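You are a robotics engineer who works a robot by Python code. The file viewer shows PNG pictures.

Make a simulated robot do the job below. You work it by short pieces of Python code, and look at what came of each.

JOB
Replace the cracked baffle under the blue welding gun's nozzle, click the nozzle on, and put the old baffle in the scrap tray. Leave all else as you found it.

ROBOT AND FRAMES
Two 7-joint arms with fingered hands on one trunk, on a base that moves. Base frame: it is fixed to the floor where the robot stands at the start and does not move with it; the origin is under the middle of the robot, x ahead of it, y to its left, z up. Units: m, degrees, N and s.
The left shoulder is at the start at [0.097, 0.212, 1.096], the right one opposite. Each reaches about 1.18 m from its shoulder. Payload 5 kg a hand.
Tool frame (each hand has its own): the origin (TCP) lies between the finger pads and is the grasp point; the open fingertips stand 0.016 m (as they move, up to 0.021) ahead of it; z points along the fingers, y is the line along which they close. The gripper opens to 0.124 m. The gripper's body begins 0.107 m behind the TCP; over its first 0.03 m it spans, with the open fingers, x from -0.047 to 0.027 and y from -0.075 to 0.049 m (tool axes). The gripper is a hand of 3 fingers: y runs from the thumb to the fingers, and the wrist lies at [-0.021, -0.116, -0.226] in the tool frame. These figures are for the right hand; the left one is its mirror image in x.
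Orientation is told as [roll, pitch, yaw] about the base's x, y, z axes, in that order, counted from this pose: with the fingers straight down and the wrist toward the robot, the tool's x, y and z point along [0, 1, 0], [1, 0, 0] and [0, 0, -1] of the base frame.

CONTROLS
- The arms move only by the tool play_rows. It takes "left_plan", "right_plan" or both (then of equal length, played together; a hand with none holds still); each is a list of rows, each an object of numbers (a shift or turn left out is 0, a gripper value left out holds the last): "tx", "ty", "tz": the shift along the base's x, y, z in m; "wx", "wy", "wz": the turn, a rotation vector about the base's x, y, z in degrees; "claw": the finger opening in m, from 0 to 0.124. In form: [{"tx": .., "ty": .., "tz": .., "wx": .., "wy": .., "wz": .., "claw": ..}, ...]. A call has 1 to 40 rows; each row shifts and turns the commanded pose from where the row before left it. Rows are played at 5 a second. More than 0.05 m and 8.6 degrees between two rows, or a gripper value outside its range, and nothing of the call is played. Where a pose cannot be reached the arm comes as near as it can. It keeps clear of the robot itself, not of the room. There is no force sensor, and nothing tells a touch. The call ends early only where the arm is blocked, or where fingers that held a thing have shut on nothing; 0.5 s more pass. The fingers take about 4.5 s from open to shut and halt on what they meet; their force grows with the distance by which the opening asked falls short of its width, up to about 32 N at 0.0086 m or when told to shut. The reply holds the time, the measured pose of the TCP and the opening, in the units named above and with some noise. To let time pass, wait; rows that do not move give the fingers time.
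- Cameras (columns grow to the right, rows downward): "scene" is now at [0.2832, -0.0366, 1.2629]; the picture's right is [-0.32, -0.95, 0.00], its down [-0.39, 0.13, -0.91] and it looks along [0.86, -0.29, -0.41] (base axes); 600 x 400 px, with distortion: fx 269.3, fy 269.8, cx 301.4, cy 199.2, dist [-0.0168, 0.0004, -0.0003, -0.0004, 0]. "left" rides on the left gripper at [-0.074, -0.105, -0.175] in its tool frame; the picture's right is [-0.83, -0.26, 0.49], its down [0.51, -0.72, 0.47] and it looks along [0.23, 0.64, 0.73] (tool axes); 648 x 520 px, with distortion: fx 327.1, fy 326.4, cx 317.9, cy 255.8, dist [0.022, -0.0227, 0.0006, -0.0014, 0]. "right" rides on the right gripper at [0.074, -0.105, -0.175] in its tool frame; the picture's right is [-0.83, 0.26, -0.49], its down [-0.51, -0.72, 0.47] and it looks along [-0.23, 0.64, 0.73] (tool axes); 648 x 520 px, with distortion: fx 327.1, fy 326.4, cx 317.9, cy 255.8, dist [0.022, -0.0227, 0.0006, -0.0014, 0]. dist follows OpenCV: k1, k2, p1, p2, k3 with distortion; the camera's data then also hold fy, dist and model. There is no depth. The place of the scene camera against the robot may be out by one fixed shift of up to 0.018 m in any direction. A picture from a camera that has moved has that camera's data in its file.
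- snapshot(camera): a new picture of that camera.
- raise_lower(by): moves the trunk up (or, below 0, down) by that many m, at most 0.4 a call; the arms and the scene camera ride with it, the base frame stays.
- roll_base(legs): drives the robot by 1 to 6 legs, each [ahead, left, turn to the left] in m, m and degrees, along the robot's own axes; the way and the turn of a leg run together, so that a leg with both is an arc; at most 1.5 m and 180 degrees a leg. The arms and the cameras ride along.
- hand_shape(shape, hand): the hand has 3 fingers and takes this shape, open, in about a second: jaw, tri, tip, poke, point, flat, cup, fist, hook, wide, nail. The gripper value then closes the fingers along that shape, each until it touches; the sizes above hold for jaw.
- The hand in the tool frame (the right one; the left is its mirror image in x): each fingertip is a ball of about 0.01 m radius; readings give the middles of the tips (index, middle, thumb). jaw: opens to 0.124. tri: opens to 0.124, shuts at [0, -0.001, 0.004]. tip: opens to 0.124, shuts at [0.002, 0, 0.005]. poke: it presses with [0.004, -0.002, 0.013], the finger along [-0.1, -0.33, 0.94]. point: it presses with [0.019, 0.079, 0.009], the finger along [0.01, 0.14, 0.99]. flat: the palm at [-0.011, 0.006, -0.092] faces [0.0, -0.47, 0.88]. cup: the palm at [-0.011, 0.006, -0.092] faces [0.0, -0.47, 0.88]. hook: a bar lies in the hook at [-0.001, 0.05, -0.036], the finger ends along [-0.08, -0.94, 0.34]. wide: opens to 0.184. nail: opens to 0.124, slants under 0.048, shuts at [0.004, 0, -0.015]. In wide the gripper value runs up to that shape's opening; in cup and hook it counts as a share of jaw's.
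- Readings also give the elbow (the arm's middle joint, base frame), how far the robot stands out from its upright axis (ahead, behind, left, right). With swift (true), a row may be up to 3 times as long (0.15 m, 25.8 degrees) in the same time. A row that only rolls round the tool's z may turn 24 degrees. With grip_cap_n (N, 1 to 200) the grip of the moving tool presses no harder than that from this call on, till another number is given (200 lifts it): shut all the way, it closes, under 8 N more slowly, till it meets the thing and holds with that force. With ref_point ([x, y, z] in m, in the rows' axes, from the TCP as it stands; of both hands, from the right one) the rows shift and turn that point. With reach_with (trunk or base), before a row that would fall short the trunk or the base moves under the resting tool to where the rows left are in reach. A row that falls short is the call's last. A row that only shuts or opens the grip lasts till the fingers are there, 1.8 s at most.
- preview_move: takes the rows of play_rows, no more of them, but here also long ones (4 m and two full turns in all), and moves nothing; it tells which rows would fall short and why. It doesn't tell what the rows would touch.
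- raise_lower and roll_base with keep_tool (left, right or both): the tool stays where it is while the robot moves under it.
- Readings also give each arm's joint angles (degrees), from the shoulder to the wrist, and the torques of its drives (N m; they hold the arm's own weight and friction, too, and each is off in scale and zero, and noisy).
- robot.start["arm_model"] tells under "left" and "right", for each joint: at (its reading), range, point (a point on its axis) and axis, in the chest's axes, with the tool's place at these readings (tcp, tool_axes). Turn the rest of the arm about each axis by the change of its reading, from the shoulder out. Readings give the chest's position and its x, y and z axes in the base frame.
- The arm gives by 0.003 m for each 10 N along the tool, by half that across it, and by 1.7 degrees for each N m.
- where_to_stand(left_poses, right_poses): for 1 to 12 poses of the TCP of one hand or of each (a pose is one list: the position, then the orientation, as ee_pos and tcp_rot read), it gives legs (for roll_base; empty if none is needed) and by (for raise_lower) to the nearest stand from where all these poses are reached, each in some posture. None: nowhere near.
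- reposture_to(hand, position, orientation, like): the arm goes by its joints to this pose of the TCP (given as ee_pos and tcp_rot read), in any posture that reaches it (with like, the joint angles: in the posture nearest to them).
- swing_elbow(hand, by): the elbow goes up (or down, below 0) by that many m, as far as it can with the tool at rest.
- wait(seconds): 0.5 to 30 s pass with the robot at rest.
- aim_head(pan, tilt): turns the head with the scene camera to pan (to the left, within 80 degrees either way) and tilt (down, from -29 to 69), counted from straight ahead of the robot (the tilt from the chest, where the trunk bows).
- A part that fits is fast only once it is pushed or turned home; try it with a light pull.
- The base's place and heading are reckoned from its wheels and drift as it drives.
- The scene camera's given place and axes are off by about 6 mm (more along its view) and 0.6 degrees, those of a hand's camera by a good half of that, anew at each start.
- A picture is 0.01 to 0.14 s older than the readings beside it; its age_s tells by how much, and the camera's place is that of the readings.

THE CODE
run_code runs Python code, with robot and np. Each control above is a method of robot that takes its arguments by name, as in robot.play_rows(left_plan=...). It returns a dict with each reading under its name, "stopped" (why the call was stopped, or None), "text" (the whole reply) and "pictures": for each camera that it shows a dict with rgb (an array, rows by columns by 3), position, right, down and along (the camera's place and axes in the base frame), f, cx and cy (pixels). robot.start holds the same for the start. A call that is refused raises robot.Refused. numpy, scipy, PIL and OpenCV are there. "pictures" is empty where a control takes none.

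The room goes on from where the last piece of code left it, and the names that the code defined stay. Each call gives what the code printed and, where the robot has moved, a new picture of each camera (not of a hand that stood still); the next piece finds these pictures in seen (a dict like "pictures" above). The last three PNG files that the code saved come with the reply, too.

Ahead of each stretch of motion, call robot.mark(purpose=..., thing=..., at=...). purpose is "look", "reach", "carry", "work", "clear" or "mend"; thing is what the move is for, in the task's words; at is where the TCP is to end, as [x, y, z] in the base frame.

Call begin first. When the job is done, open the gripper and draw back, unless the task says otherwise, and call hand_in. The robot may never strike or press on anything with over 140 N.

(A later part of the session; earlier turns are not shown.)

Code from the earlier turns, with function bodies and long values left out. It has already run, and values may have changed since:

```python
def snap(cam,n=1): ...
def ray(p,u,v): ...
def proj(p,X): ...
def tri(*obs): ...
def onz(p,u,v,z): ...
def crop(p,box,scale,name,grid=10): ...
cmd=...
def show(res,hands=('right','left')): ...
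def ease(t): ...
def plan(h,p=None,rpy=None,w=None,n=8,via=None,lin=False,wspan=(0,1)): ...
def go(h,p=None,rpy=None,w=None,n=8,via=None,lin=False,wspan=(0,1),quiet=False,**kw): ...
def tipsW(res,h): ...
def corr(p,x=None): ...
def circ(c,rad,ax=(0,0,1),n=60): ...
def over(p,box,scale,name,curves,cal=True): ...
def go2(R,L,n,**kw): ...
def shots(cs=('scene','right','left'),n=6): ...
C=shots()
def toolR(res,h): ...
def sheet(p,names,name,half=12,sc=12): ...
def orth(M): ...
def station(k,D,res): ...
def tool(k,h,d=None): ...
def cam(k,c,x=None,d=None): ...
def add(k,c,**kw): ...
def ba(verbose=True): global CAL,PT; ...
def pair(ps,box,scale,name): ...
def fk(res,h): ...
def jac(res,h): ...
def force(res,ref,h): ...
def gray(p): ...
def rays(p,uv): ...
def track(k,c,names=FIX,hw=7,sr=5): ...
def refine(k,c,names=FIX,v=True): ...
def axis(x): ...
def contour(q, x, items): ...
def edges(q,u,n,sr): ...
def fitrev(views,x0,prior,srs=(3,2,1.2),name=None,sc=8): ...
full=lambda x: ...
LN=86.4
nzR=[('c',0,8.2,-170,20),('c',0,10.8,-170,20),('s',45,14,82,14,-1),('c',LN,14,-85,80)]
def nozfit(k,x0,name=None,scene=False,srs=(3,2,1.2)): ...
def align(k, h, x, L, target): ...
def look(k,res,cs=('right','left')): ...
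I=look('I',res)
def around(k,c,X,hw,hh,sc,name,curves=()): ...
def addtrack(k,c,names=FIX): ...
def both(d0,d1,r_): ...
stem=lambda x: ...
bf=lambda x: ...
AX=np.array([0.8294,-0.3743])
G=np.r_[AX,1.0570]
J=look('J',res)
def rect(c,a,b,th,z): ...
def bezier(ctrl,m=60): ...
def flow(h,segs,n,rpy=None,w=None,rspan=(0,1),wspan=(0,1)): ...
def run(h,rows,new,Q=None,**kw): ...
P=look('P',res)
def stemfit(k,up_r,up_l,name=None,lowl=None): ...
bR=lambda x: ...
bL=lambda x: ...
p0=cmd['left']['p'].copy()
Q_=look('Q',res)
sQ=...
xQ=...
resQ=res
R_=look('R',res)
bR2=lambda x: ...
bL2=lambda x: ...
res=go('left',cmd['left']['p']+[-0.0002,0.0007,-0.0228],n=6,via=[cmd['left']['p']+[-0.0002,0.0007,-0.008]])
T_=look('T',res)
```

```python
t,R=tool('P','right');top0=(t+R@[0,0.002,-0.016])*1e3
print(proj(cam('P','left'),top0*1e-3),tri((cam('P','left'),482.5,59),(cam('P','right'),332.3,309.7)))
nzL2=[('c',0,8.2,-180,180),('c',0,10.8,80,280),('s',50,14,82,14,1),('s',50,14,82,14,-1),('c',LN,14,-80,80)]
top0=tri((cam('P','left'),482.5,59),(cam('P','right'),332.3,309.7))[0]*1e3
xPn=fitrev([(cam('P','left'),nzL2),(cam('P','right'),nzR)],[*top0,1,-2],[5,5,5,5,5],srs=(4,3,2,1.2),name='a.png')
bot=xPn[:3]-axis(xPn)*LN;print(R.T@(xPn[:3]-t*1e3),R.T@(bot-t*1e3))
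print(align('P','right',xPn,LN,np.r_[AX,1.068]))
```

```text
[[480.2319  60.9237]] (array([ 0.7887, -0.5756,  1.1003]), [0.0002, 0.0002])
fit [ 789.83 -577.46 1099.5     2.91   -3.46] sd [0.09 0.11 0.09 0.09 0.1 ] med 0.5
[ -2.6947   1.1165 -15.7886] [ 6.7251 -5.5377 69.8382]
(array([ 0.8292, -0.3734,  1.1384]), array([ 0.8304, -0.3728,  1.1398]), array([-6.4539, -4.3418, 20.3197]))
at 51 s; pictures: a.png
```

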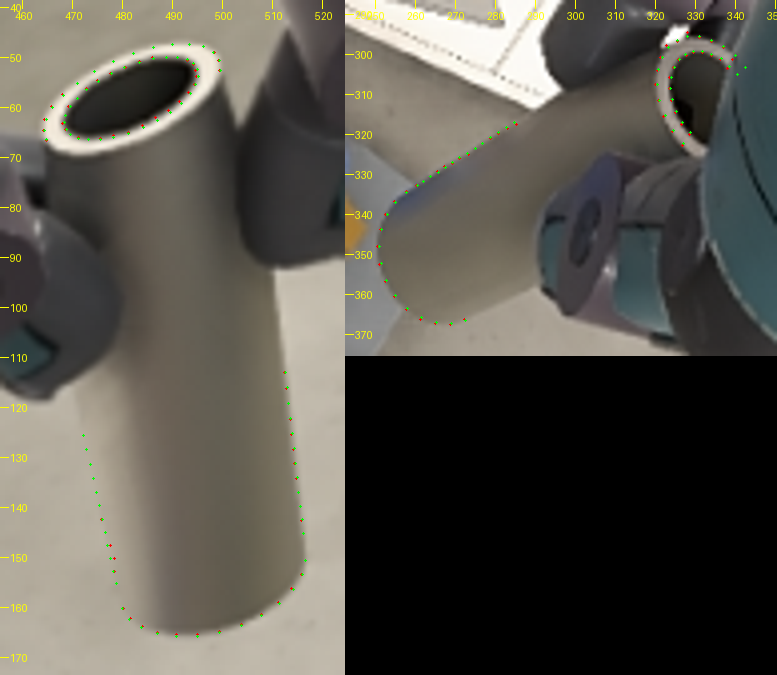

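```python
res=robot.play_rows(left_plan=[dict(tz=-0.001),dict()]);cmd['left']['p']+=[0,0,-0.001]
SB=np.array([0.86,-0.195,1.085]);p0=cmd['left']['p'].copy();cmd['left']['w']=0.034
pl=flow('left',[[p0+[0,0,0.06]],[p0+[0,0,0.10],[0.835,-0.30,1.11],SB]],13,[0,0,-55],rspan=(0.4,1))
pv=robot.preview_move(left_plan=pl[0])['text'];print(pv)
robot.mark(purpose='clear',thing='new baffle',at=list(SB))
if 'every row' in pv:
    res=run('left',[dict(claw=0.034)]+pl[0],pl[1])
    U=look('U',res)
    pair([I['right'],U['right']],(105,105,185,210),9,'a.png');pair([P['right'],U['right']],(240,250,360,400),6,'b.png')
```

```text
every row is in reach
left fingertips at the last pose, as now bent (base frame): [[0.857, -0.215, 1.079], [0.878, -0.201, 1.079], [0.85, -0.183, 1.081]]
t 55.7 stopped None chest [0.0808, -0.0005, 1.1076] base [0.001, 0.0038, -0.2]
left [0.8603, -0.197, 1.0842] [-0.1, 0.0, -54.8] w 0.0328 cmd [ 0.86  -0.195  1.085]
   tips [[-0.0133, 0.0264, 0.0048], [0.0118, 0.0265, 0.0049], [0.0003, -0.0284, 0.0035]]
   q [136.0, 9.9, -78.8, 67.9, 91.8, -68.9, 4.9] tau [42.47, 0.58, 19.11, -3.75, 0.2, 1.21, 0.09]
U right ['bFR', 'boltFL', 'boltNR', 'signbase'] [ 0.23  0.05  0.05  0.01 -0.02 -0.04] rms 0.39 tcp [ 0.7888 -0.5759  1.0834] cmd [ 0.79  -0.575  1.085]
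U left ['hole', 'bFR', 'boltFL', 'boltNL', 'boltNR'] [-0.78 -0.39 -0.08 -0.01  0.04 -0.04] rms 0.51 tcp [ 0.8596 -0.1964  1.084 ] cmd [ 0.86  -0.195  1.085]
at 56 s; pictures: scene, left, a.png, b.png
```

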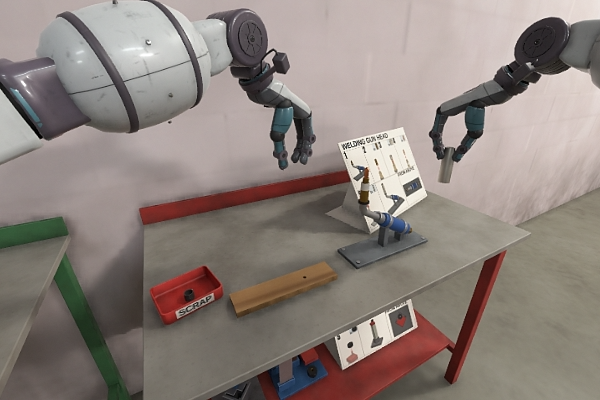

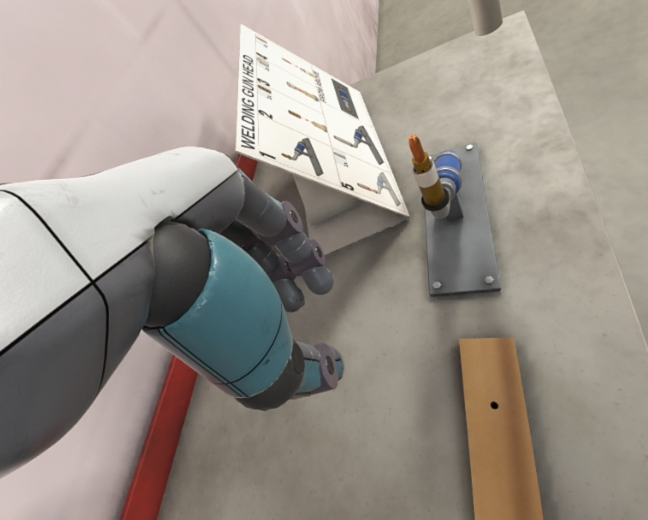

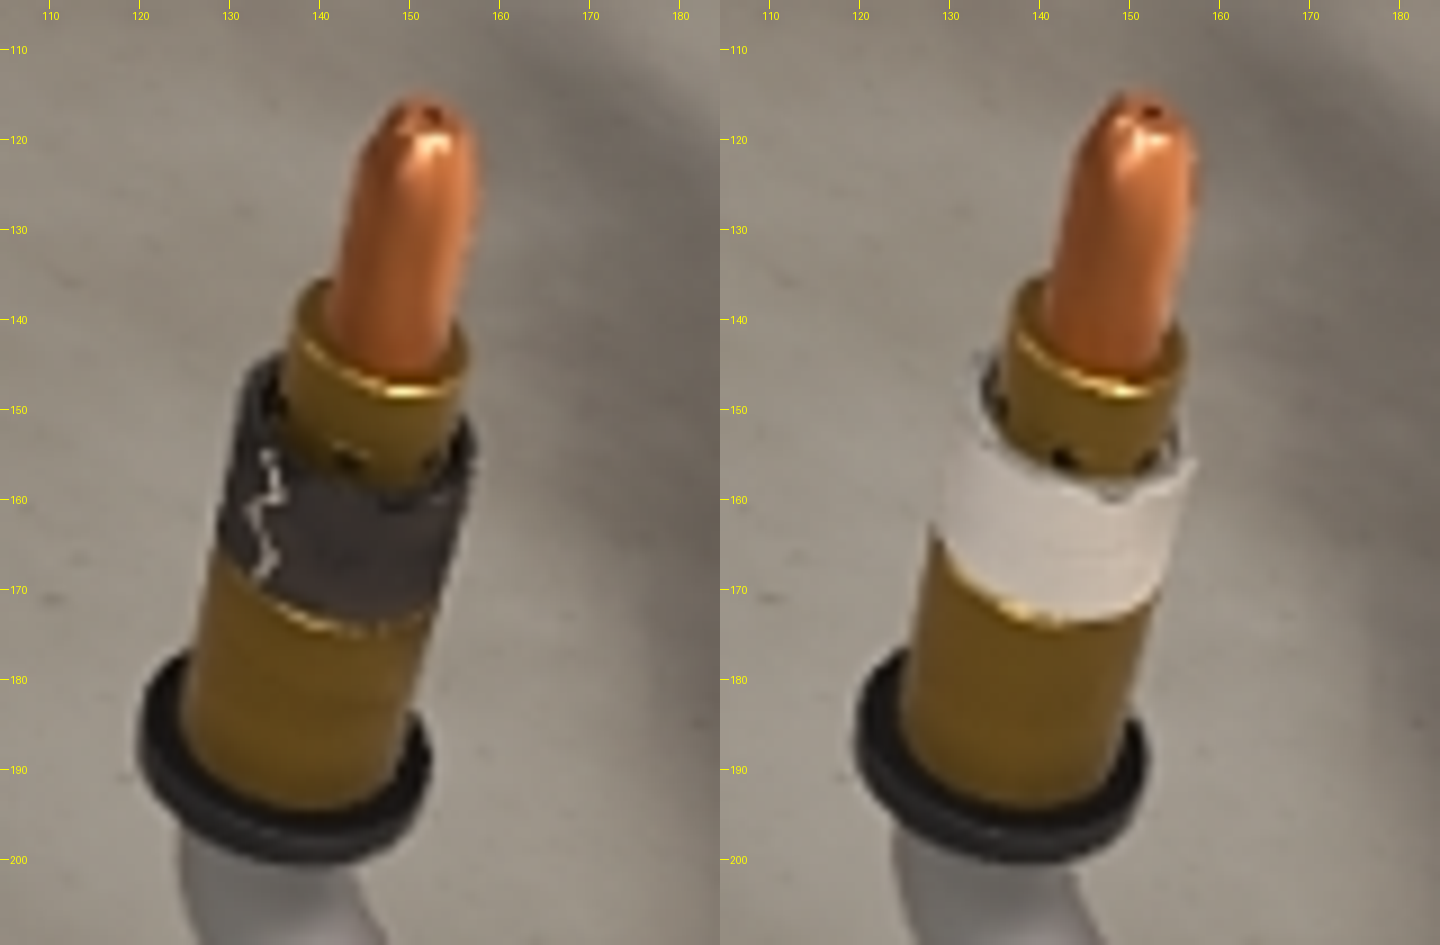

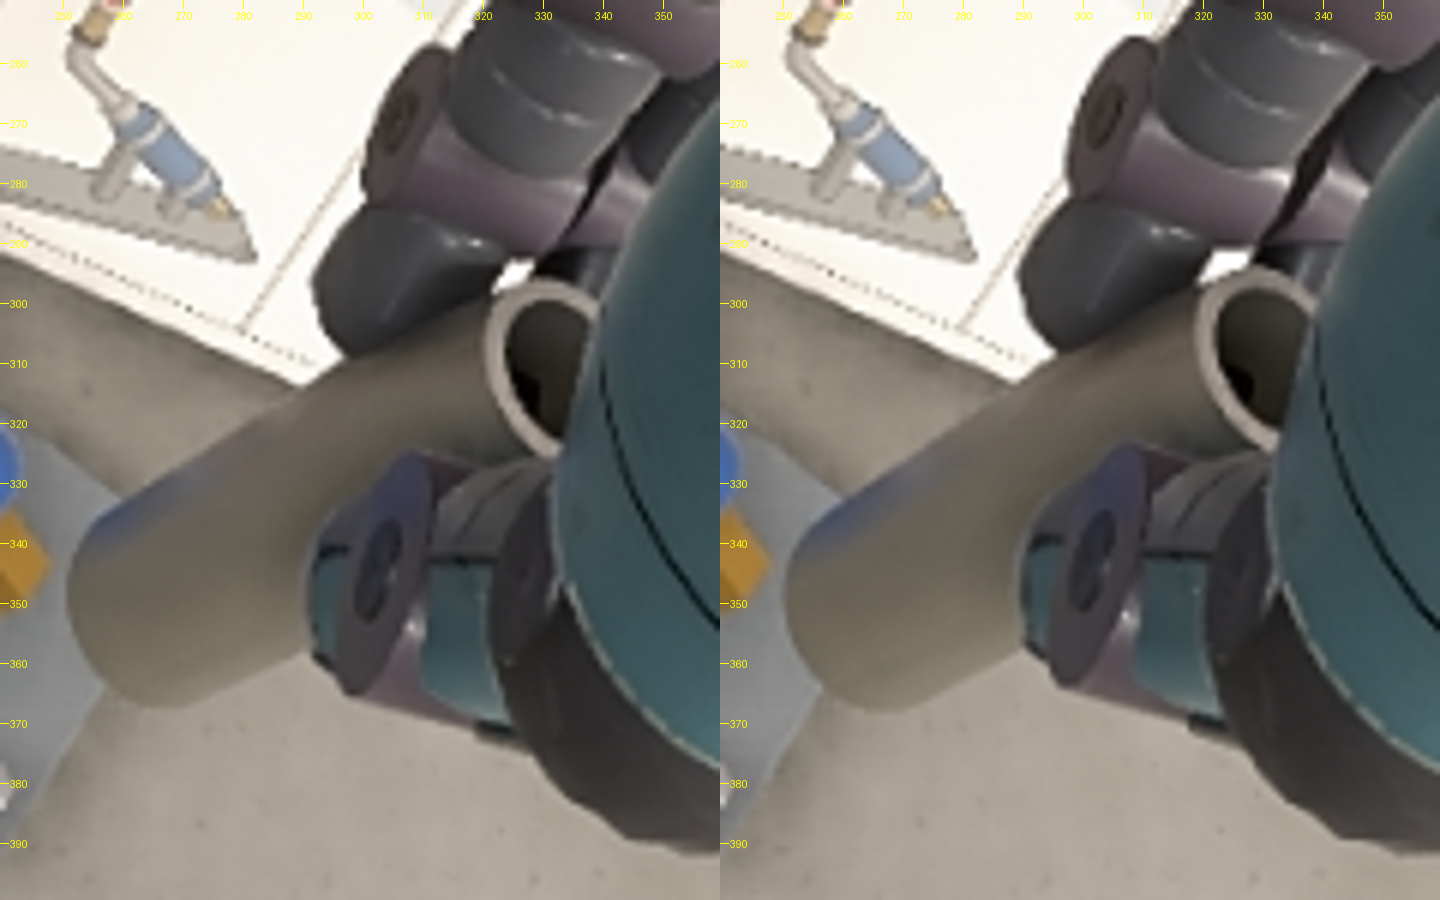

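```python
T=np.array([0.8298,-0.3735,1.139])
robot.mark(purpose='carry',thing='nozzle',at=[0.83,-0.374,1.041])
pl=flow('right',[[[0.80,-0.53,1.16],T+[-0.005,-0.03,0.04],T]],12,[-6.1,-4.4,20.3])
print(pl[2][-6:])
res=run('right',*pl)
V=look('V',res)
t,R=tool('V','right');top0=(t+R@[-0.002,0.0015,-0.0158])*1e3
xV=nozfit('V',[*top0,0,0],'b.png',True,srs=(4,3,2,1.2))
around('V','left',G+[0,0,.01],70,100,6,'a.png');around('V','right',G+[0,0,.02],80,70,7,'c.png')
```

```text
[[ 0.8147 -0.4537  1.1578]
 [ 0.8201 -0.4259  1.1594]
 [ 0.8246 -0.4022  1.1561]
 [ 0.8277 -0.3852  1.1492]
 [ 0.8294 -0.3761  1.142 ]
 [ 0.8298 -0.3735  1.139 ]]
t 58.6 stopped None chest [0.0807, -0.0002, 1.1076] base [0.001, 0.0038, -0.2]
right [0.8297, -0.3746, 1.138] [-5.9, -4.4, 20.4] w 0.0108 cmd [ 0.8298 -0.3735  1.139 ]
   tips [[0.014, 0.0129, 0.0055], [-0.0113, 0.0158, 0.005], [0.0019, -0.0188, 0.0032]]
   q [4.3, 129.1, 36.7, 92.0, 113.0, -46.7, 5.5] tau [32.3, 18.81, 12.15, -6.24, -0.08, 1.69, 0.28]
V right ['hole', 'bFR', 'bNR', 'boltFL', 'boltNL', 'signbase'] [ 0.05  0.08  0.07  0.   -0.01  0.03] rms 0.57 tcp [ 0.8293 -0.3742  1.1368] cmd [ 0.8298 -0.3735  1.139 ]
V left ['hole', 'bFR', 'bNR', 'boltFL', 'boltNL', 'boltNR'] [-0.71 -0.25 -0.19  0.    0.04 -0.03] rms 0.63 tcp [ 0.8595 -0.196   1.0842] cmd [ 0.86  -0.195  1.085]
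fit [ 830.05 -373.61 1152.4     0.83    0.78] sd [0.09 0.09 0.07 0.09 0.1 ] med 0.43
V top-G [ 0.7  0.7 95.4] bot-seat [-0.6 -0.5 95.4] tool top [ -1.3   2.1 -15.4] tool bot [ 6.8 -6.1 70.2]
at 59 s; pictures: scene, right, b.png, a.png, c.png
```

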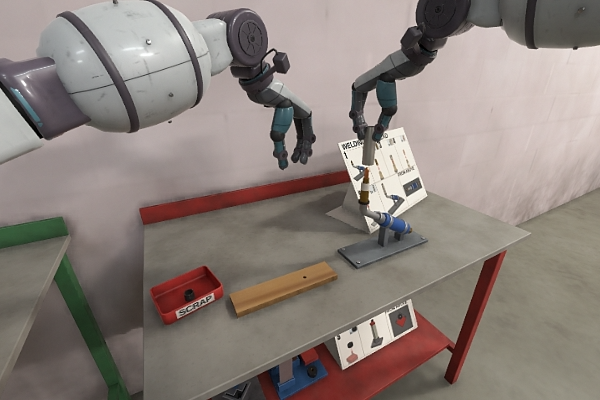

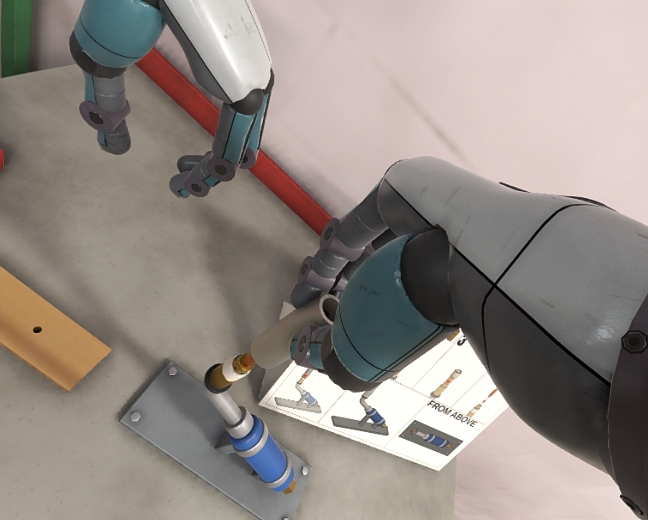

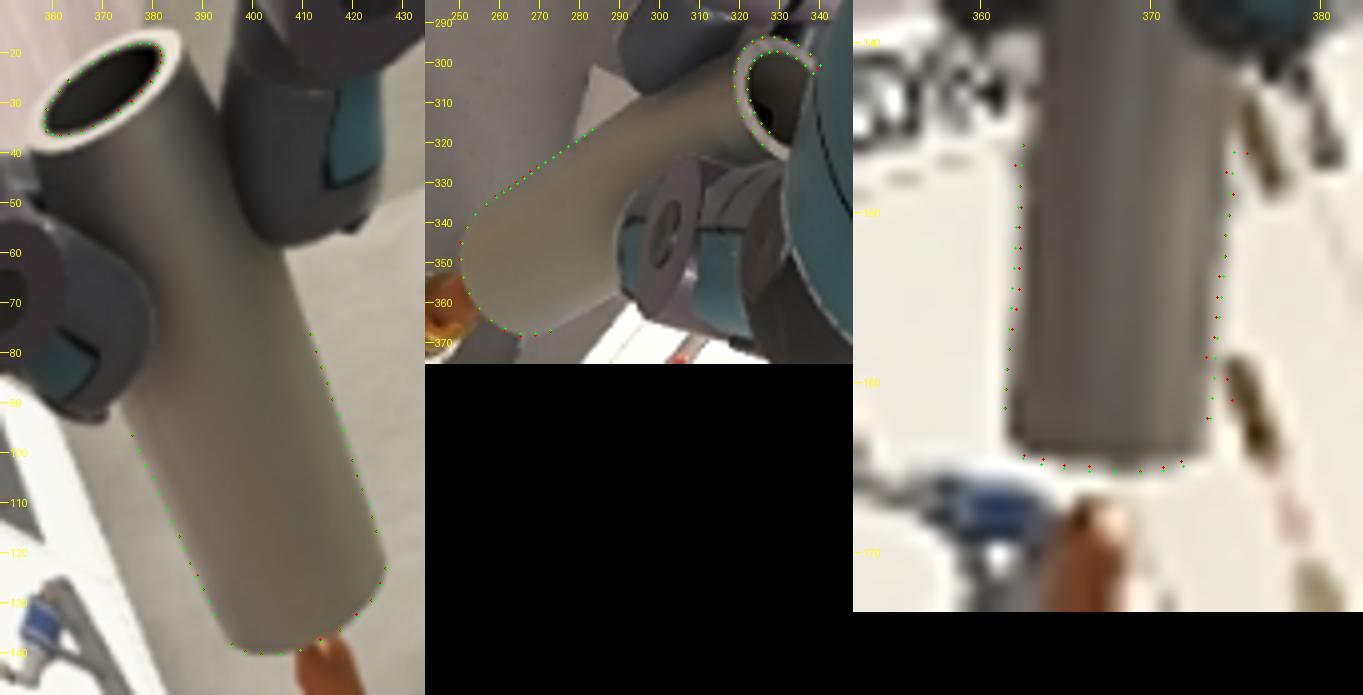

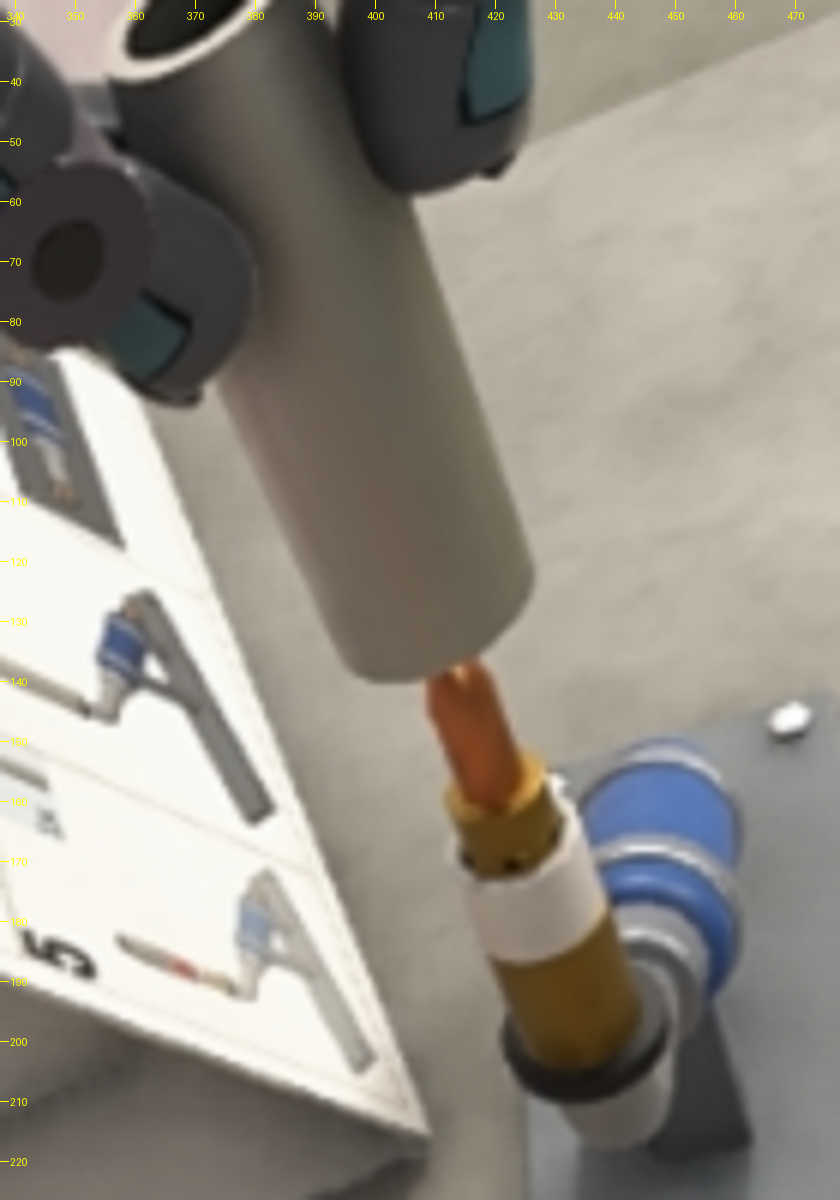

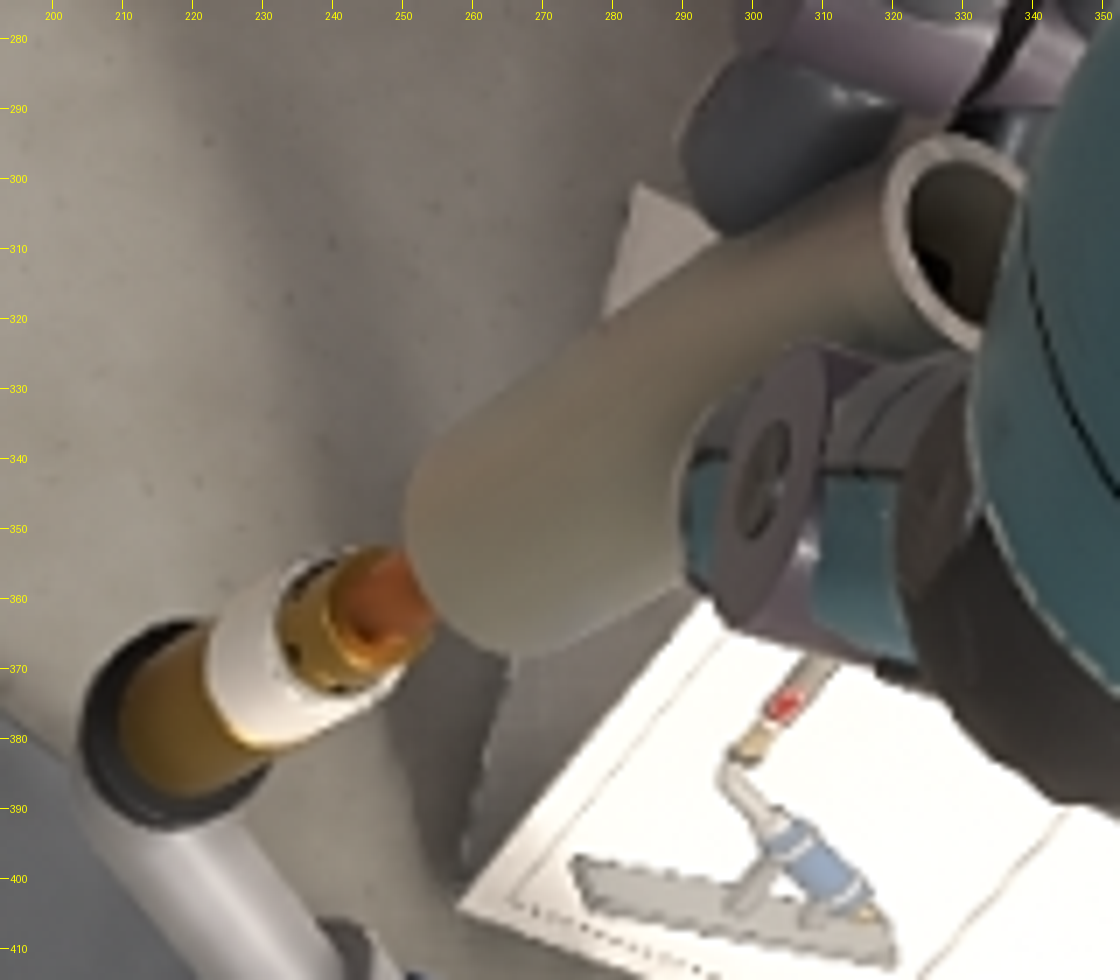

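```python
low2=both(60,68,10.32)+[('c',86.6,10.32,-60,60),('c',92.2,13.68,-80,80),('c',55.9,10.3,-70,70)]
def stemfit2(k,name=None,extra=[]):
    return fitrev([(cam(k,'right'),low2+extra),(cam(k,'left'),low2+extra)],[*AX*1e3,1057.46,0.1,0.03],[2,2,2,.05,.05],srs=(1.5,1),name=name)
sV=stemfit2('V','a.png',both(44,54,10.3));xV=nozfit('V',xV)
print('bottom-axis',xV[:3]-axis(xV)*LN-sV[:3])
xa=xV.copy();pa,pr,rpy=align('V','right',xa,LN,np.r_[sV[:2]*1e-3,1.0245]);print(pa,pr,rpy)
p0=cmd['right']['p'].copy()
res=go('right',pr,rpy,n=7)
W=look('W',res)
sW=stemfit2('W','a.png');xW=nozfit('W',[*sV[:2],1024.5+LN,0,0],'b.png')
print('bottom-axis',xW[:3]-axis(xW)*LN-sW[:3])
around('W','left',G+[0,0,-.02],70,90,6,'c.png')
```

```text
fit [ 829.57 -374.52 1056.5     0.1     0.07] sd [0.12 0.16 0.26 0.05 0.08] med 0.61
fit [ 830.06 -373.62 1152.39    0.85    0.77] sd [0.09 0.09 0.07 0.09 0.11] med 0.34
V top-G [ 0.7  0.7 95.4] bot-seat [-0.6 -0.5 95.4] tool top [ -1.3   2.1 -15.4] tool bot [ 6.9 -6.1 70.2]
bottom-axis [-0.7858 -0.248   9.5066]
[ 0.829  -0.3749  1.0953] [ 0.8295 -0.3742  1.0975] [-5.6737 -5.4594 20.2634]
t 60.3 stopped None chest [0.0807, -0.0005, 1.1076] base [0.001, 0.0038, -0.2]
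right [0.8282, -0.3731, 1.0982] [-5.5, -5.4, 20.1] w 0.0108 cmd [ 0.8295 -0.3742  1.0975]
   tips [[0.014, 0.0129, 0.0055], [-0.0113, 0.0158, 0.005], [0.0019, -0.0188, 0.0032]]
   q [3.3, 127.7, 34.8, 95.1, 109.5, -42.3, 8.7] tau [33.03, 18.59, 12.1, -6.26, -0.12, 1.66, 0.31]
W right ['hole', 'bFR', 'bNR', 'boltFL', 'boltNL'] [ 0.41 -0.08 -0.   -0.   -0.02 -0.04] rms 0.55 tcp [ 0.8286 -0.3738  1.098 ] cmd [ 0.8295 -0.3742  1.0975]
W left ['hole', 'bFR', 'bNR', 'boltFL', 'boltNL', 'boltNR'] [-0.69 -0.23 -0.18  0.    0.03 -0.02] rms 0.55 tcp [ 0.8595 -0.1963  1.0842] cmd [ 0.86  -0.195  1.085]
fit [ 829.36 -374.48 1056.56    0.1     0.05] sd [0.15 0.15 0.27 0.05 0.05] med 0.38
fit [ 829.55 -373.55 1113.3     0.1    -0.09] sd [0.1  0.09 0.09 0.11 0.14] med 0.37
W top-G [ 0.1  0.8 56.3] bot-seat [-0.   0.9 56.3] tool top [ -1.5   2.4 -15.1] tool bot [ 6.9 -5.9 70.5]
bottom-axis [  0.0371   1.075  -29.6615]
at 60 s; pictures: scene, right, a.png, b.png, c.png
```

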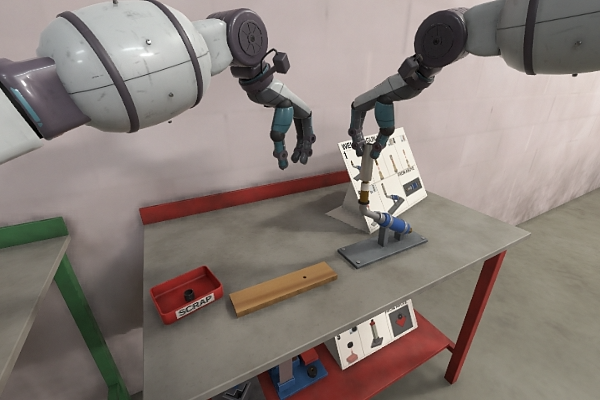

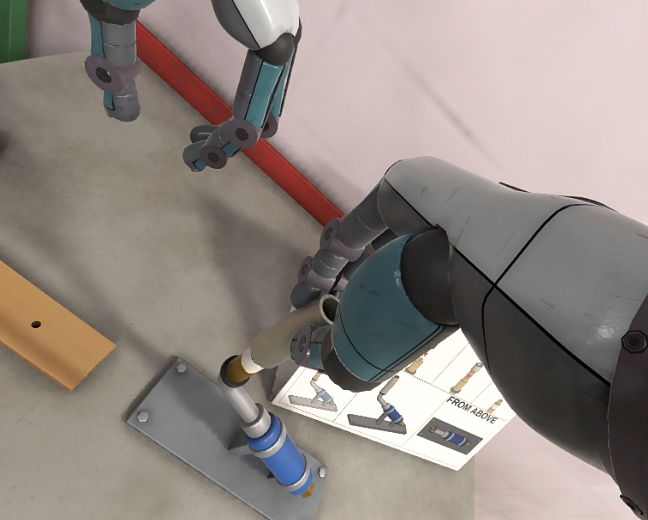

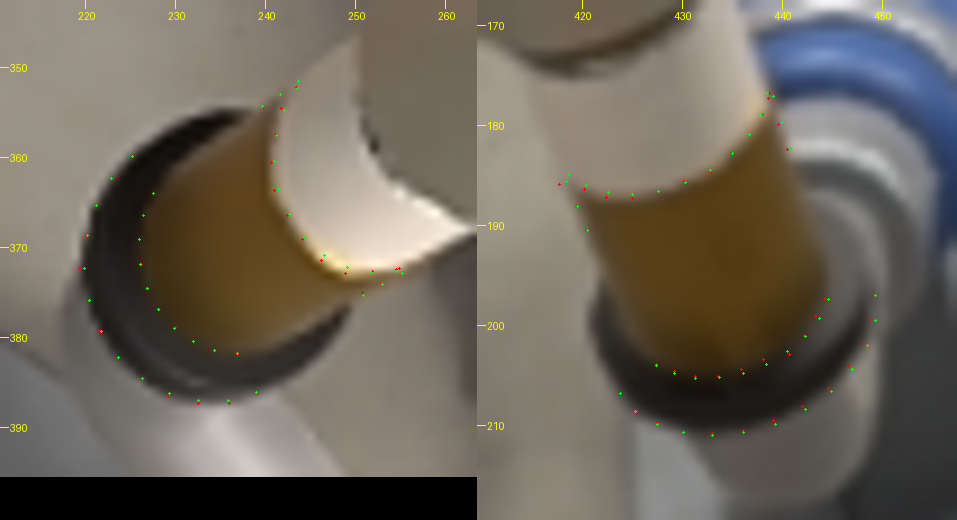

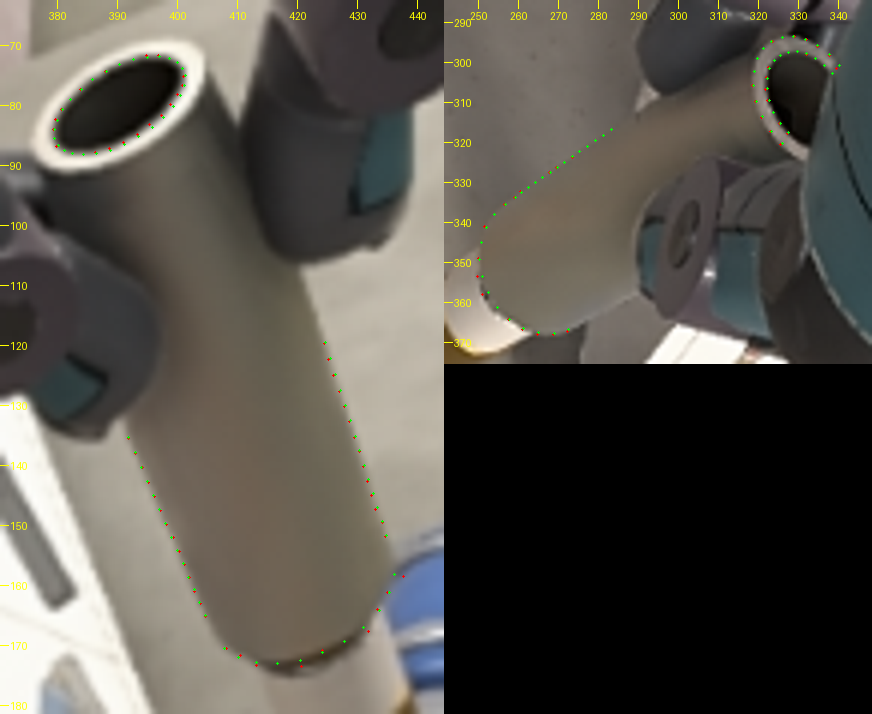

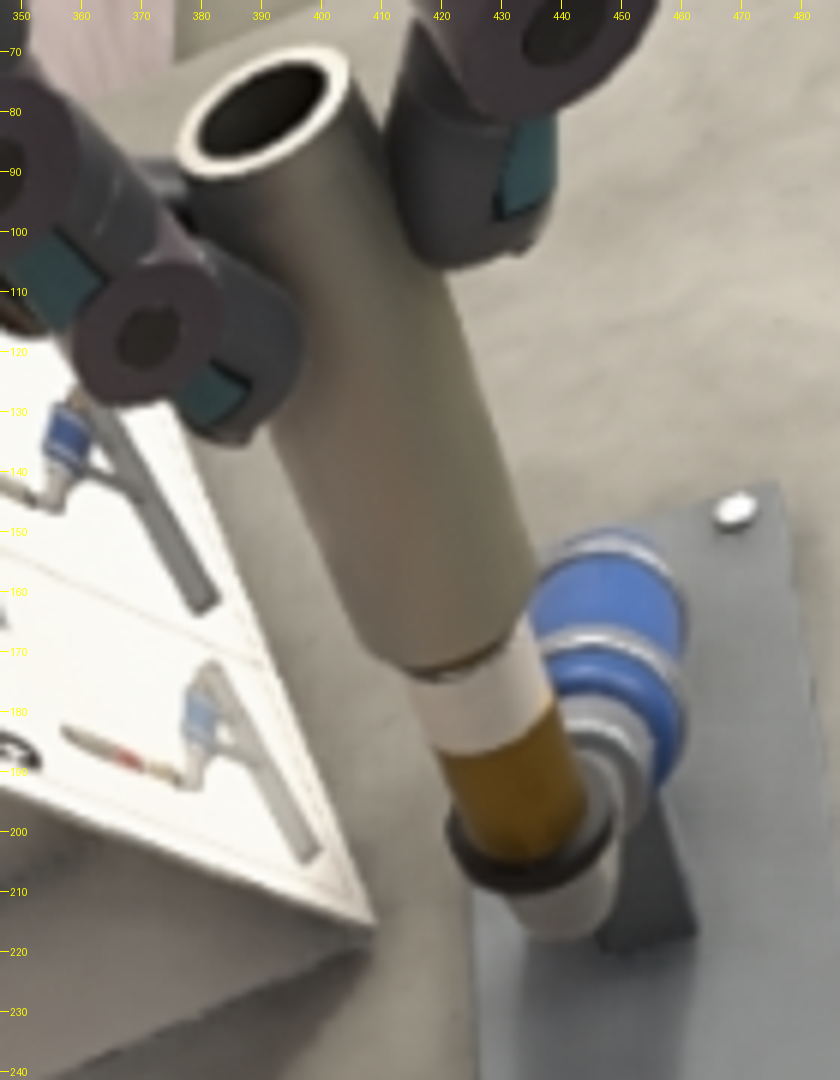

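```python
resW=res;p0=cmd['right']['p'].copy()
res=go('right',p0+[0,-0.0007,-0.018],n=7,via=[p0+[0,-0.0008,-0.003],p0+[0,-0.0007,-0.009]])
X=look('X',res);print(force(res,resW,'right'))
low2=both(62,70,10.32)+[('c',86.6,10.32,-60,60),('c',92.2,13.68,-80,80)]
sX=stemfit2('X','a.png');xX=nozfit('X',[*sW[:2],xW[2]-18,0,0],'b.png')
print('bottom-axis',xX[:3]-axis(xX)*LN-sX[:3])
around('X','left',G+[0,0,-.02],70,90,6,'c.png')
```

```text
t 62.0 stopped None chest [0.0807, -0.0002, 1.1076] base [0.001, 0.0038, -0.2]
right [0.8293, -0.3746, 1.0789] [-5.4, -5.4, 20.1] w 0.0108 cmd [ 0.8295 -0.3749  1.0795]
   tips [[0.014, 0.0129, 0.0055], [-0.0113, 0.0158, 0.005], [0.0019, -0.0188, 0.0032]]
   q [2.5, 127.3, 34.0, 96.1, 108.0, -40.7, 9.6] tau [32.97, 18.63, 12.07, -6.17, -0.08, 1.55, 0.26]
X right ['hole', 'bFR', 'bNR', 'boltFL', 'boltNL'] [ 0.27 -0.03  0.08  0.   -0.01 -0.02] rms 0.43 tcp [ 0.8296 -0.3749  1.079 ] cmd [ 0.8295 -0.3749  1.0795]
X left ['hole', 'bFR', 'bNR', 'boltFL', 'boltNL', 'boltNR'] [-0.76 -0.26 -0.14  0.    0.04 -0.02] rms 0.61 tcp [ 0.8595 -0.1961  1.0842] cmd [ 0.86  -0.195  1.085]
(array([-0.4634, -0.0711,  0.0032]), array([-0.0546,  0.1084,  0.0395, -0.0195,  0.0135, -0.0195, -0.0467]))
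fit [ 829.45 -374.44 1057.12    0.1     0.03] sd [0.15 0.15 0.28 0.05 0.05] med 0.29
fit [ 829.79 -374.44 1094.91    0.15   -0.05] sd [0.1  0.09 0.1  0.1  0.11] med 0.35
X top-G [ 0.4 -0.1 37.9] bot-seat [ 0.2 -0.1 37.9] tool top [ -1.2   1.8 -15.8] tool bot [ 7.2 -6.4 69.8]
bottom-axis [  0.117    0.0781 -48.6118]
at 62 s; pictures: scene, right, a.png, b.png, c.png
```

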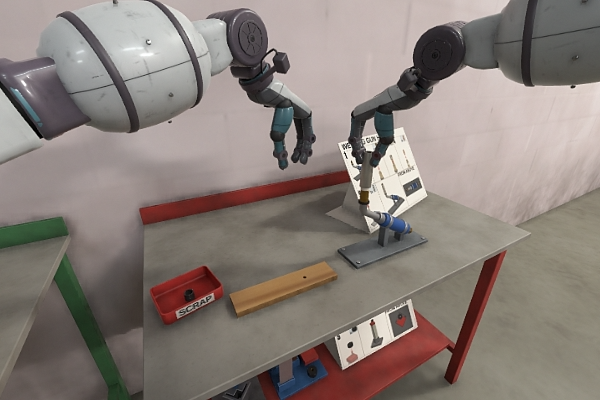

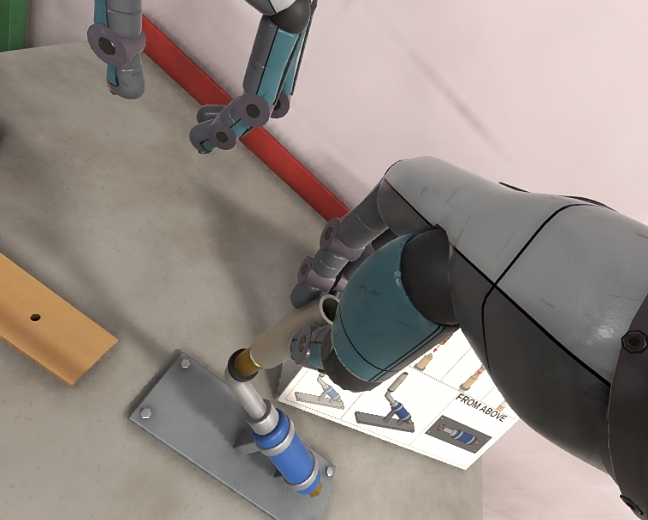

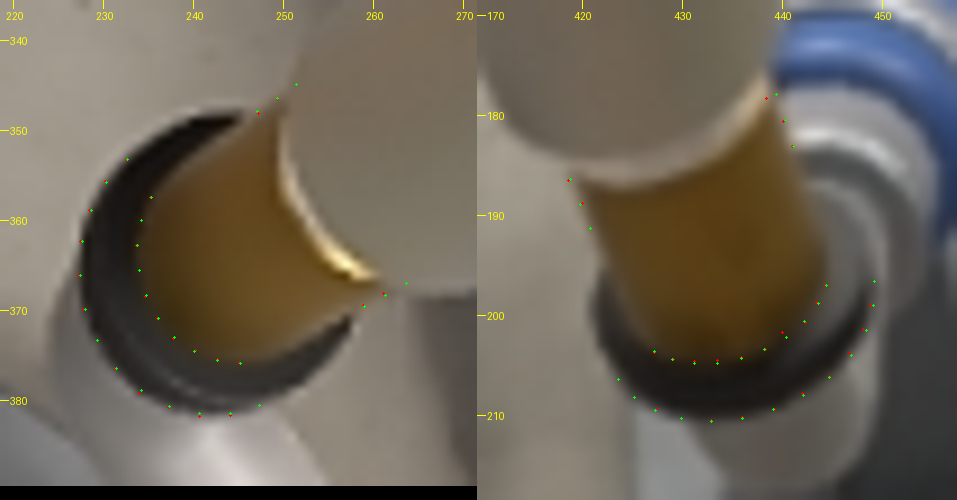

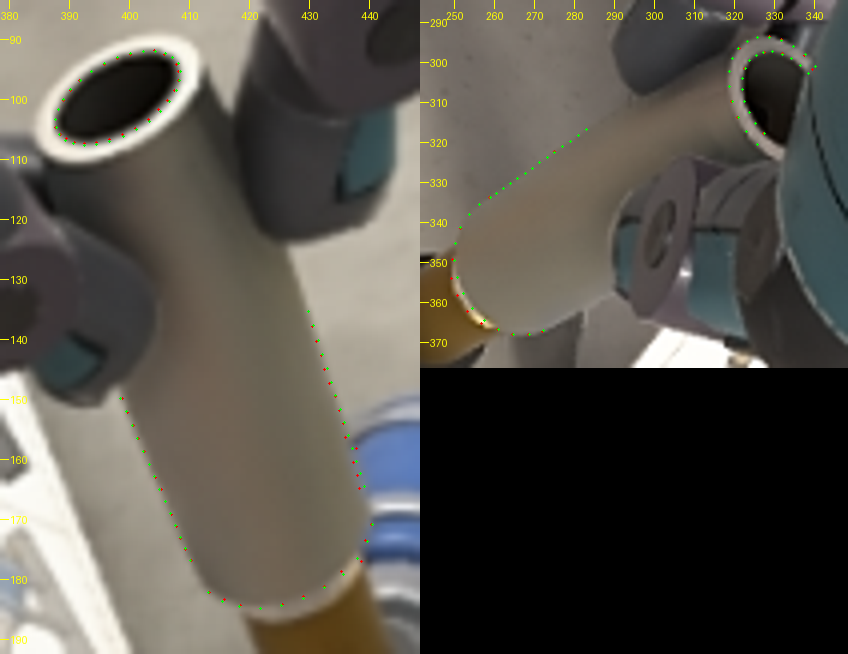

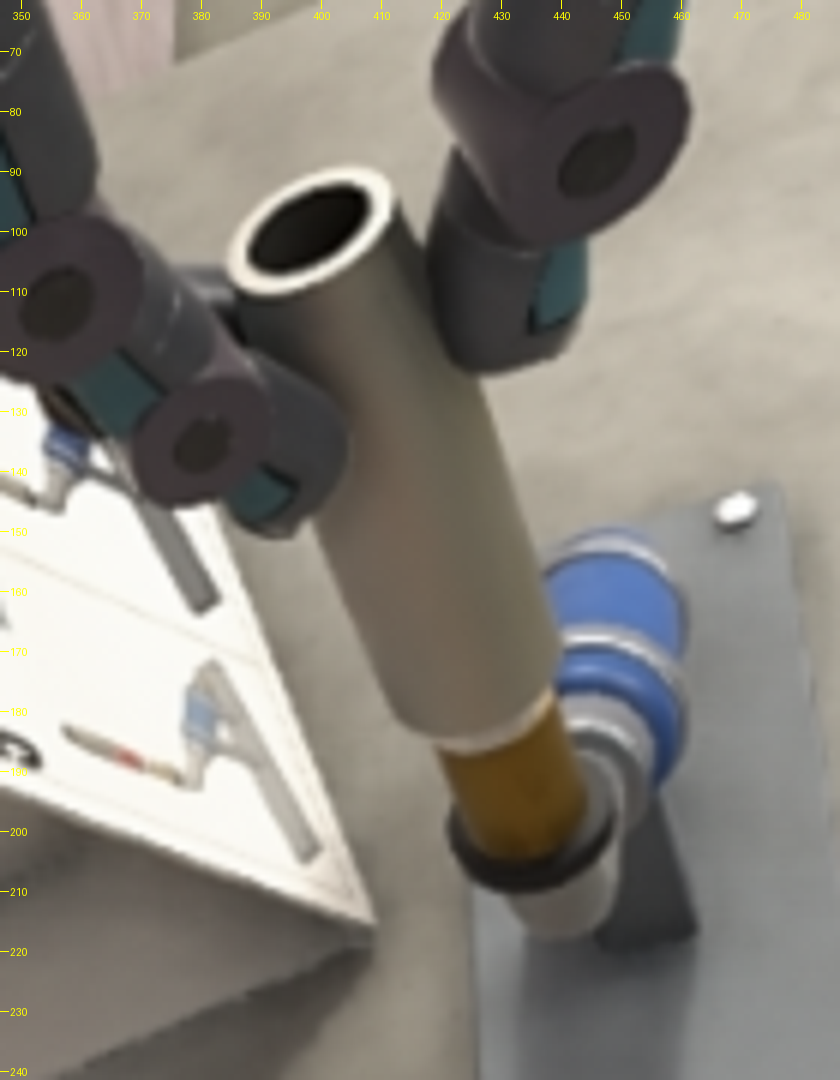

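```python
resX=res;p0=cmd['right']['p'].copy();ZSEAT=p0[2]-0.038
robot.mark(purpose='work',thing='nozzle',at=[p0[0],p0[1],ZSEAT-0.006])
res=go('right',[p0[0]-0.0001,p0[1],ZSEAT-0.003],n=10)
def chk(k,res,z0=1057):
    D=look(k,res);print('force',force(res,resX,'right'))
    x=nozfit(k,[829.5,-374.4,z0,0,0],'b.png',srs=(4,3,2,1.2))
    around(k,'left',G+[0,0,-.035],55,70,8,'c.png');pair([C['scene'],D['scene']],(340,150,395,220),12,'a.png');return D,x
Y,xY=chk('Y',res,1059)
```

```text
t 64.3 stopped None chest [0.0804, 0.0001, 1.1072] base [0.001, 0.0038, -0.2]
right [0.8288, -0.3743, 1.0474] [-5.6, -5.7, 20.1] w 0.0113 cmd [ 0.8294 -0.3749  1.0385]
   tips [[0.014, 0.0129, 0.0055], [-0.0106, 0.0152, 0.004], [0.0019, -0.0188, 0.0032]]
   q [1.6, 127.3, 31.6, 97.9, 105.5, -36.9, 11.8] tau [23.7, 17.07, 7.14, -2.87, 0.24, -0.18, 0.07]
Y right ['hole', 'bFR', 'bNR', 'boltFL', 'boltNL'] [ 0.28  0.39 -0.1   0.02 -0.01 -0.02] rms 0.73 tcp [ 0.8285 -0.374   1.0466] cmd [ 0.8294 -0.3749  1.0385]
Y left ['hole', 'bFR', 'bNR', 'boltFL', 'boltNL', 'boltNR'] [-0.59 -0.42 -0.32  0.    0.03 -0.02] rms 0.59 tcp [ 0.8586 -0.1959  1.0855] cmd [ 0.86  -0.195  1.085]
force (array([ -0.2712,   0.5762, -11.2351]), array([-1.026 , -0.2402,  0.8087, -0.2831,  0.0479, -0.2695, -0.1028]))
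fit [ 828.73 -373.11 1062.78   -0.44    1.04] sd [0.11 0.09 0.12 0.1  0.1 ] med 0.35
Y top-G [-0.7  1.2  5.8] bot-seat [-0.  -0.4  5.8] tool top [ -0.8   2.1 -16. ] tool bot [ 5.9 -6.4 69.7]
at 64 s; pictures: scene, right, b.png, c.png, a.png
```

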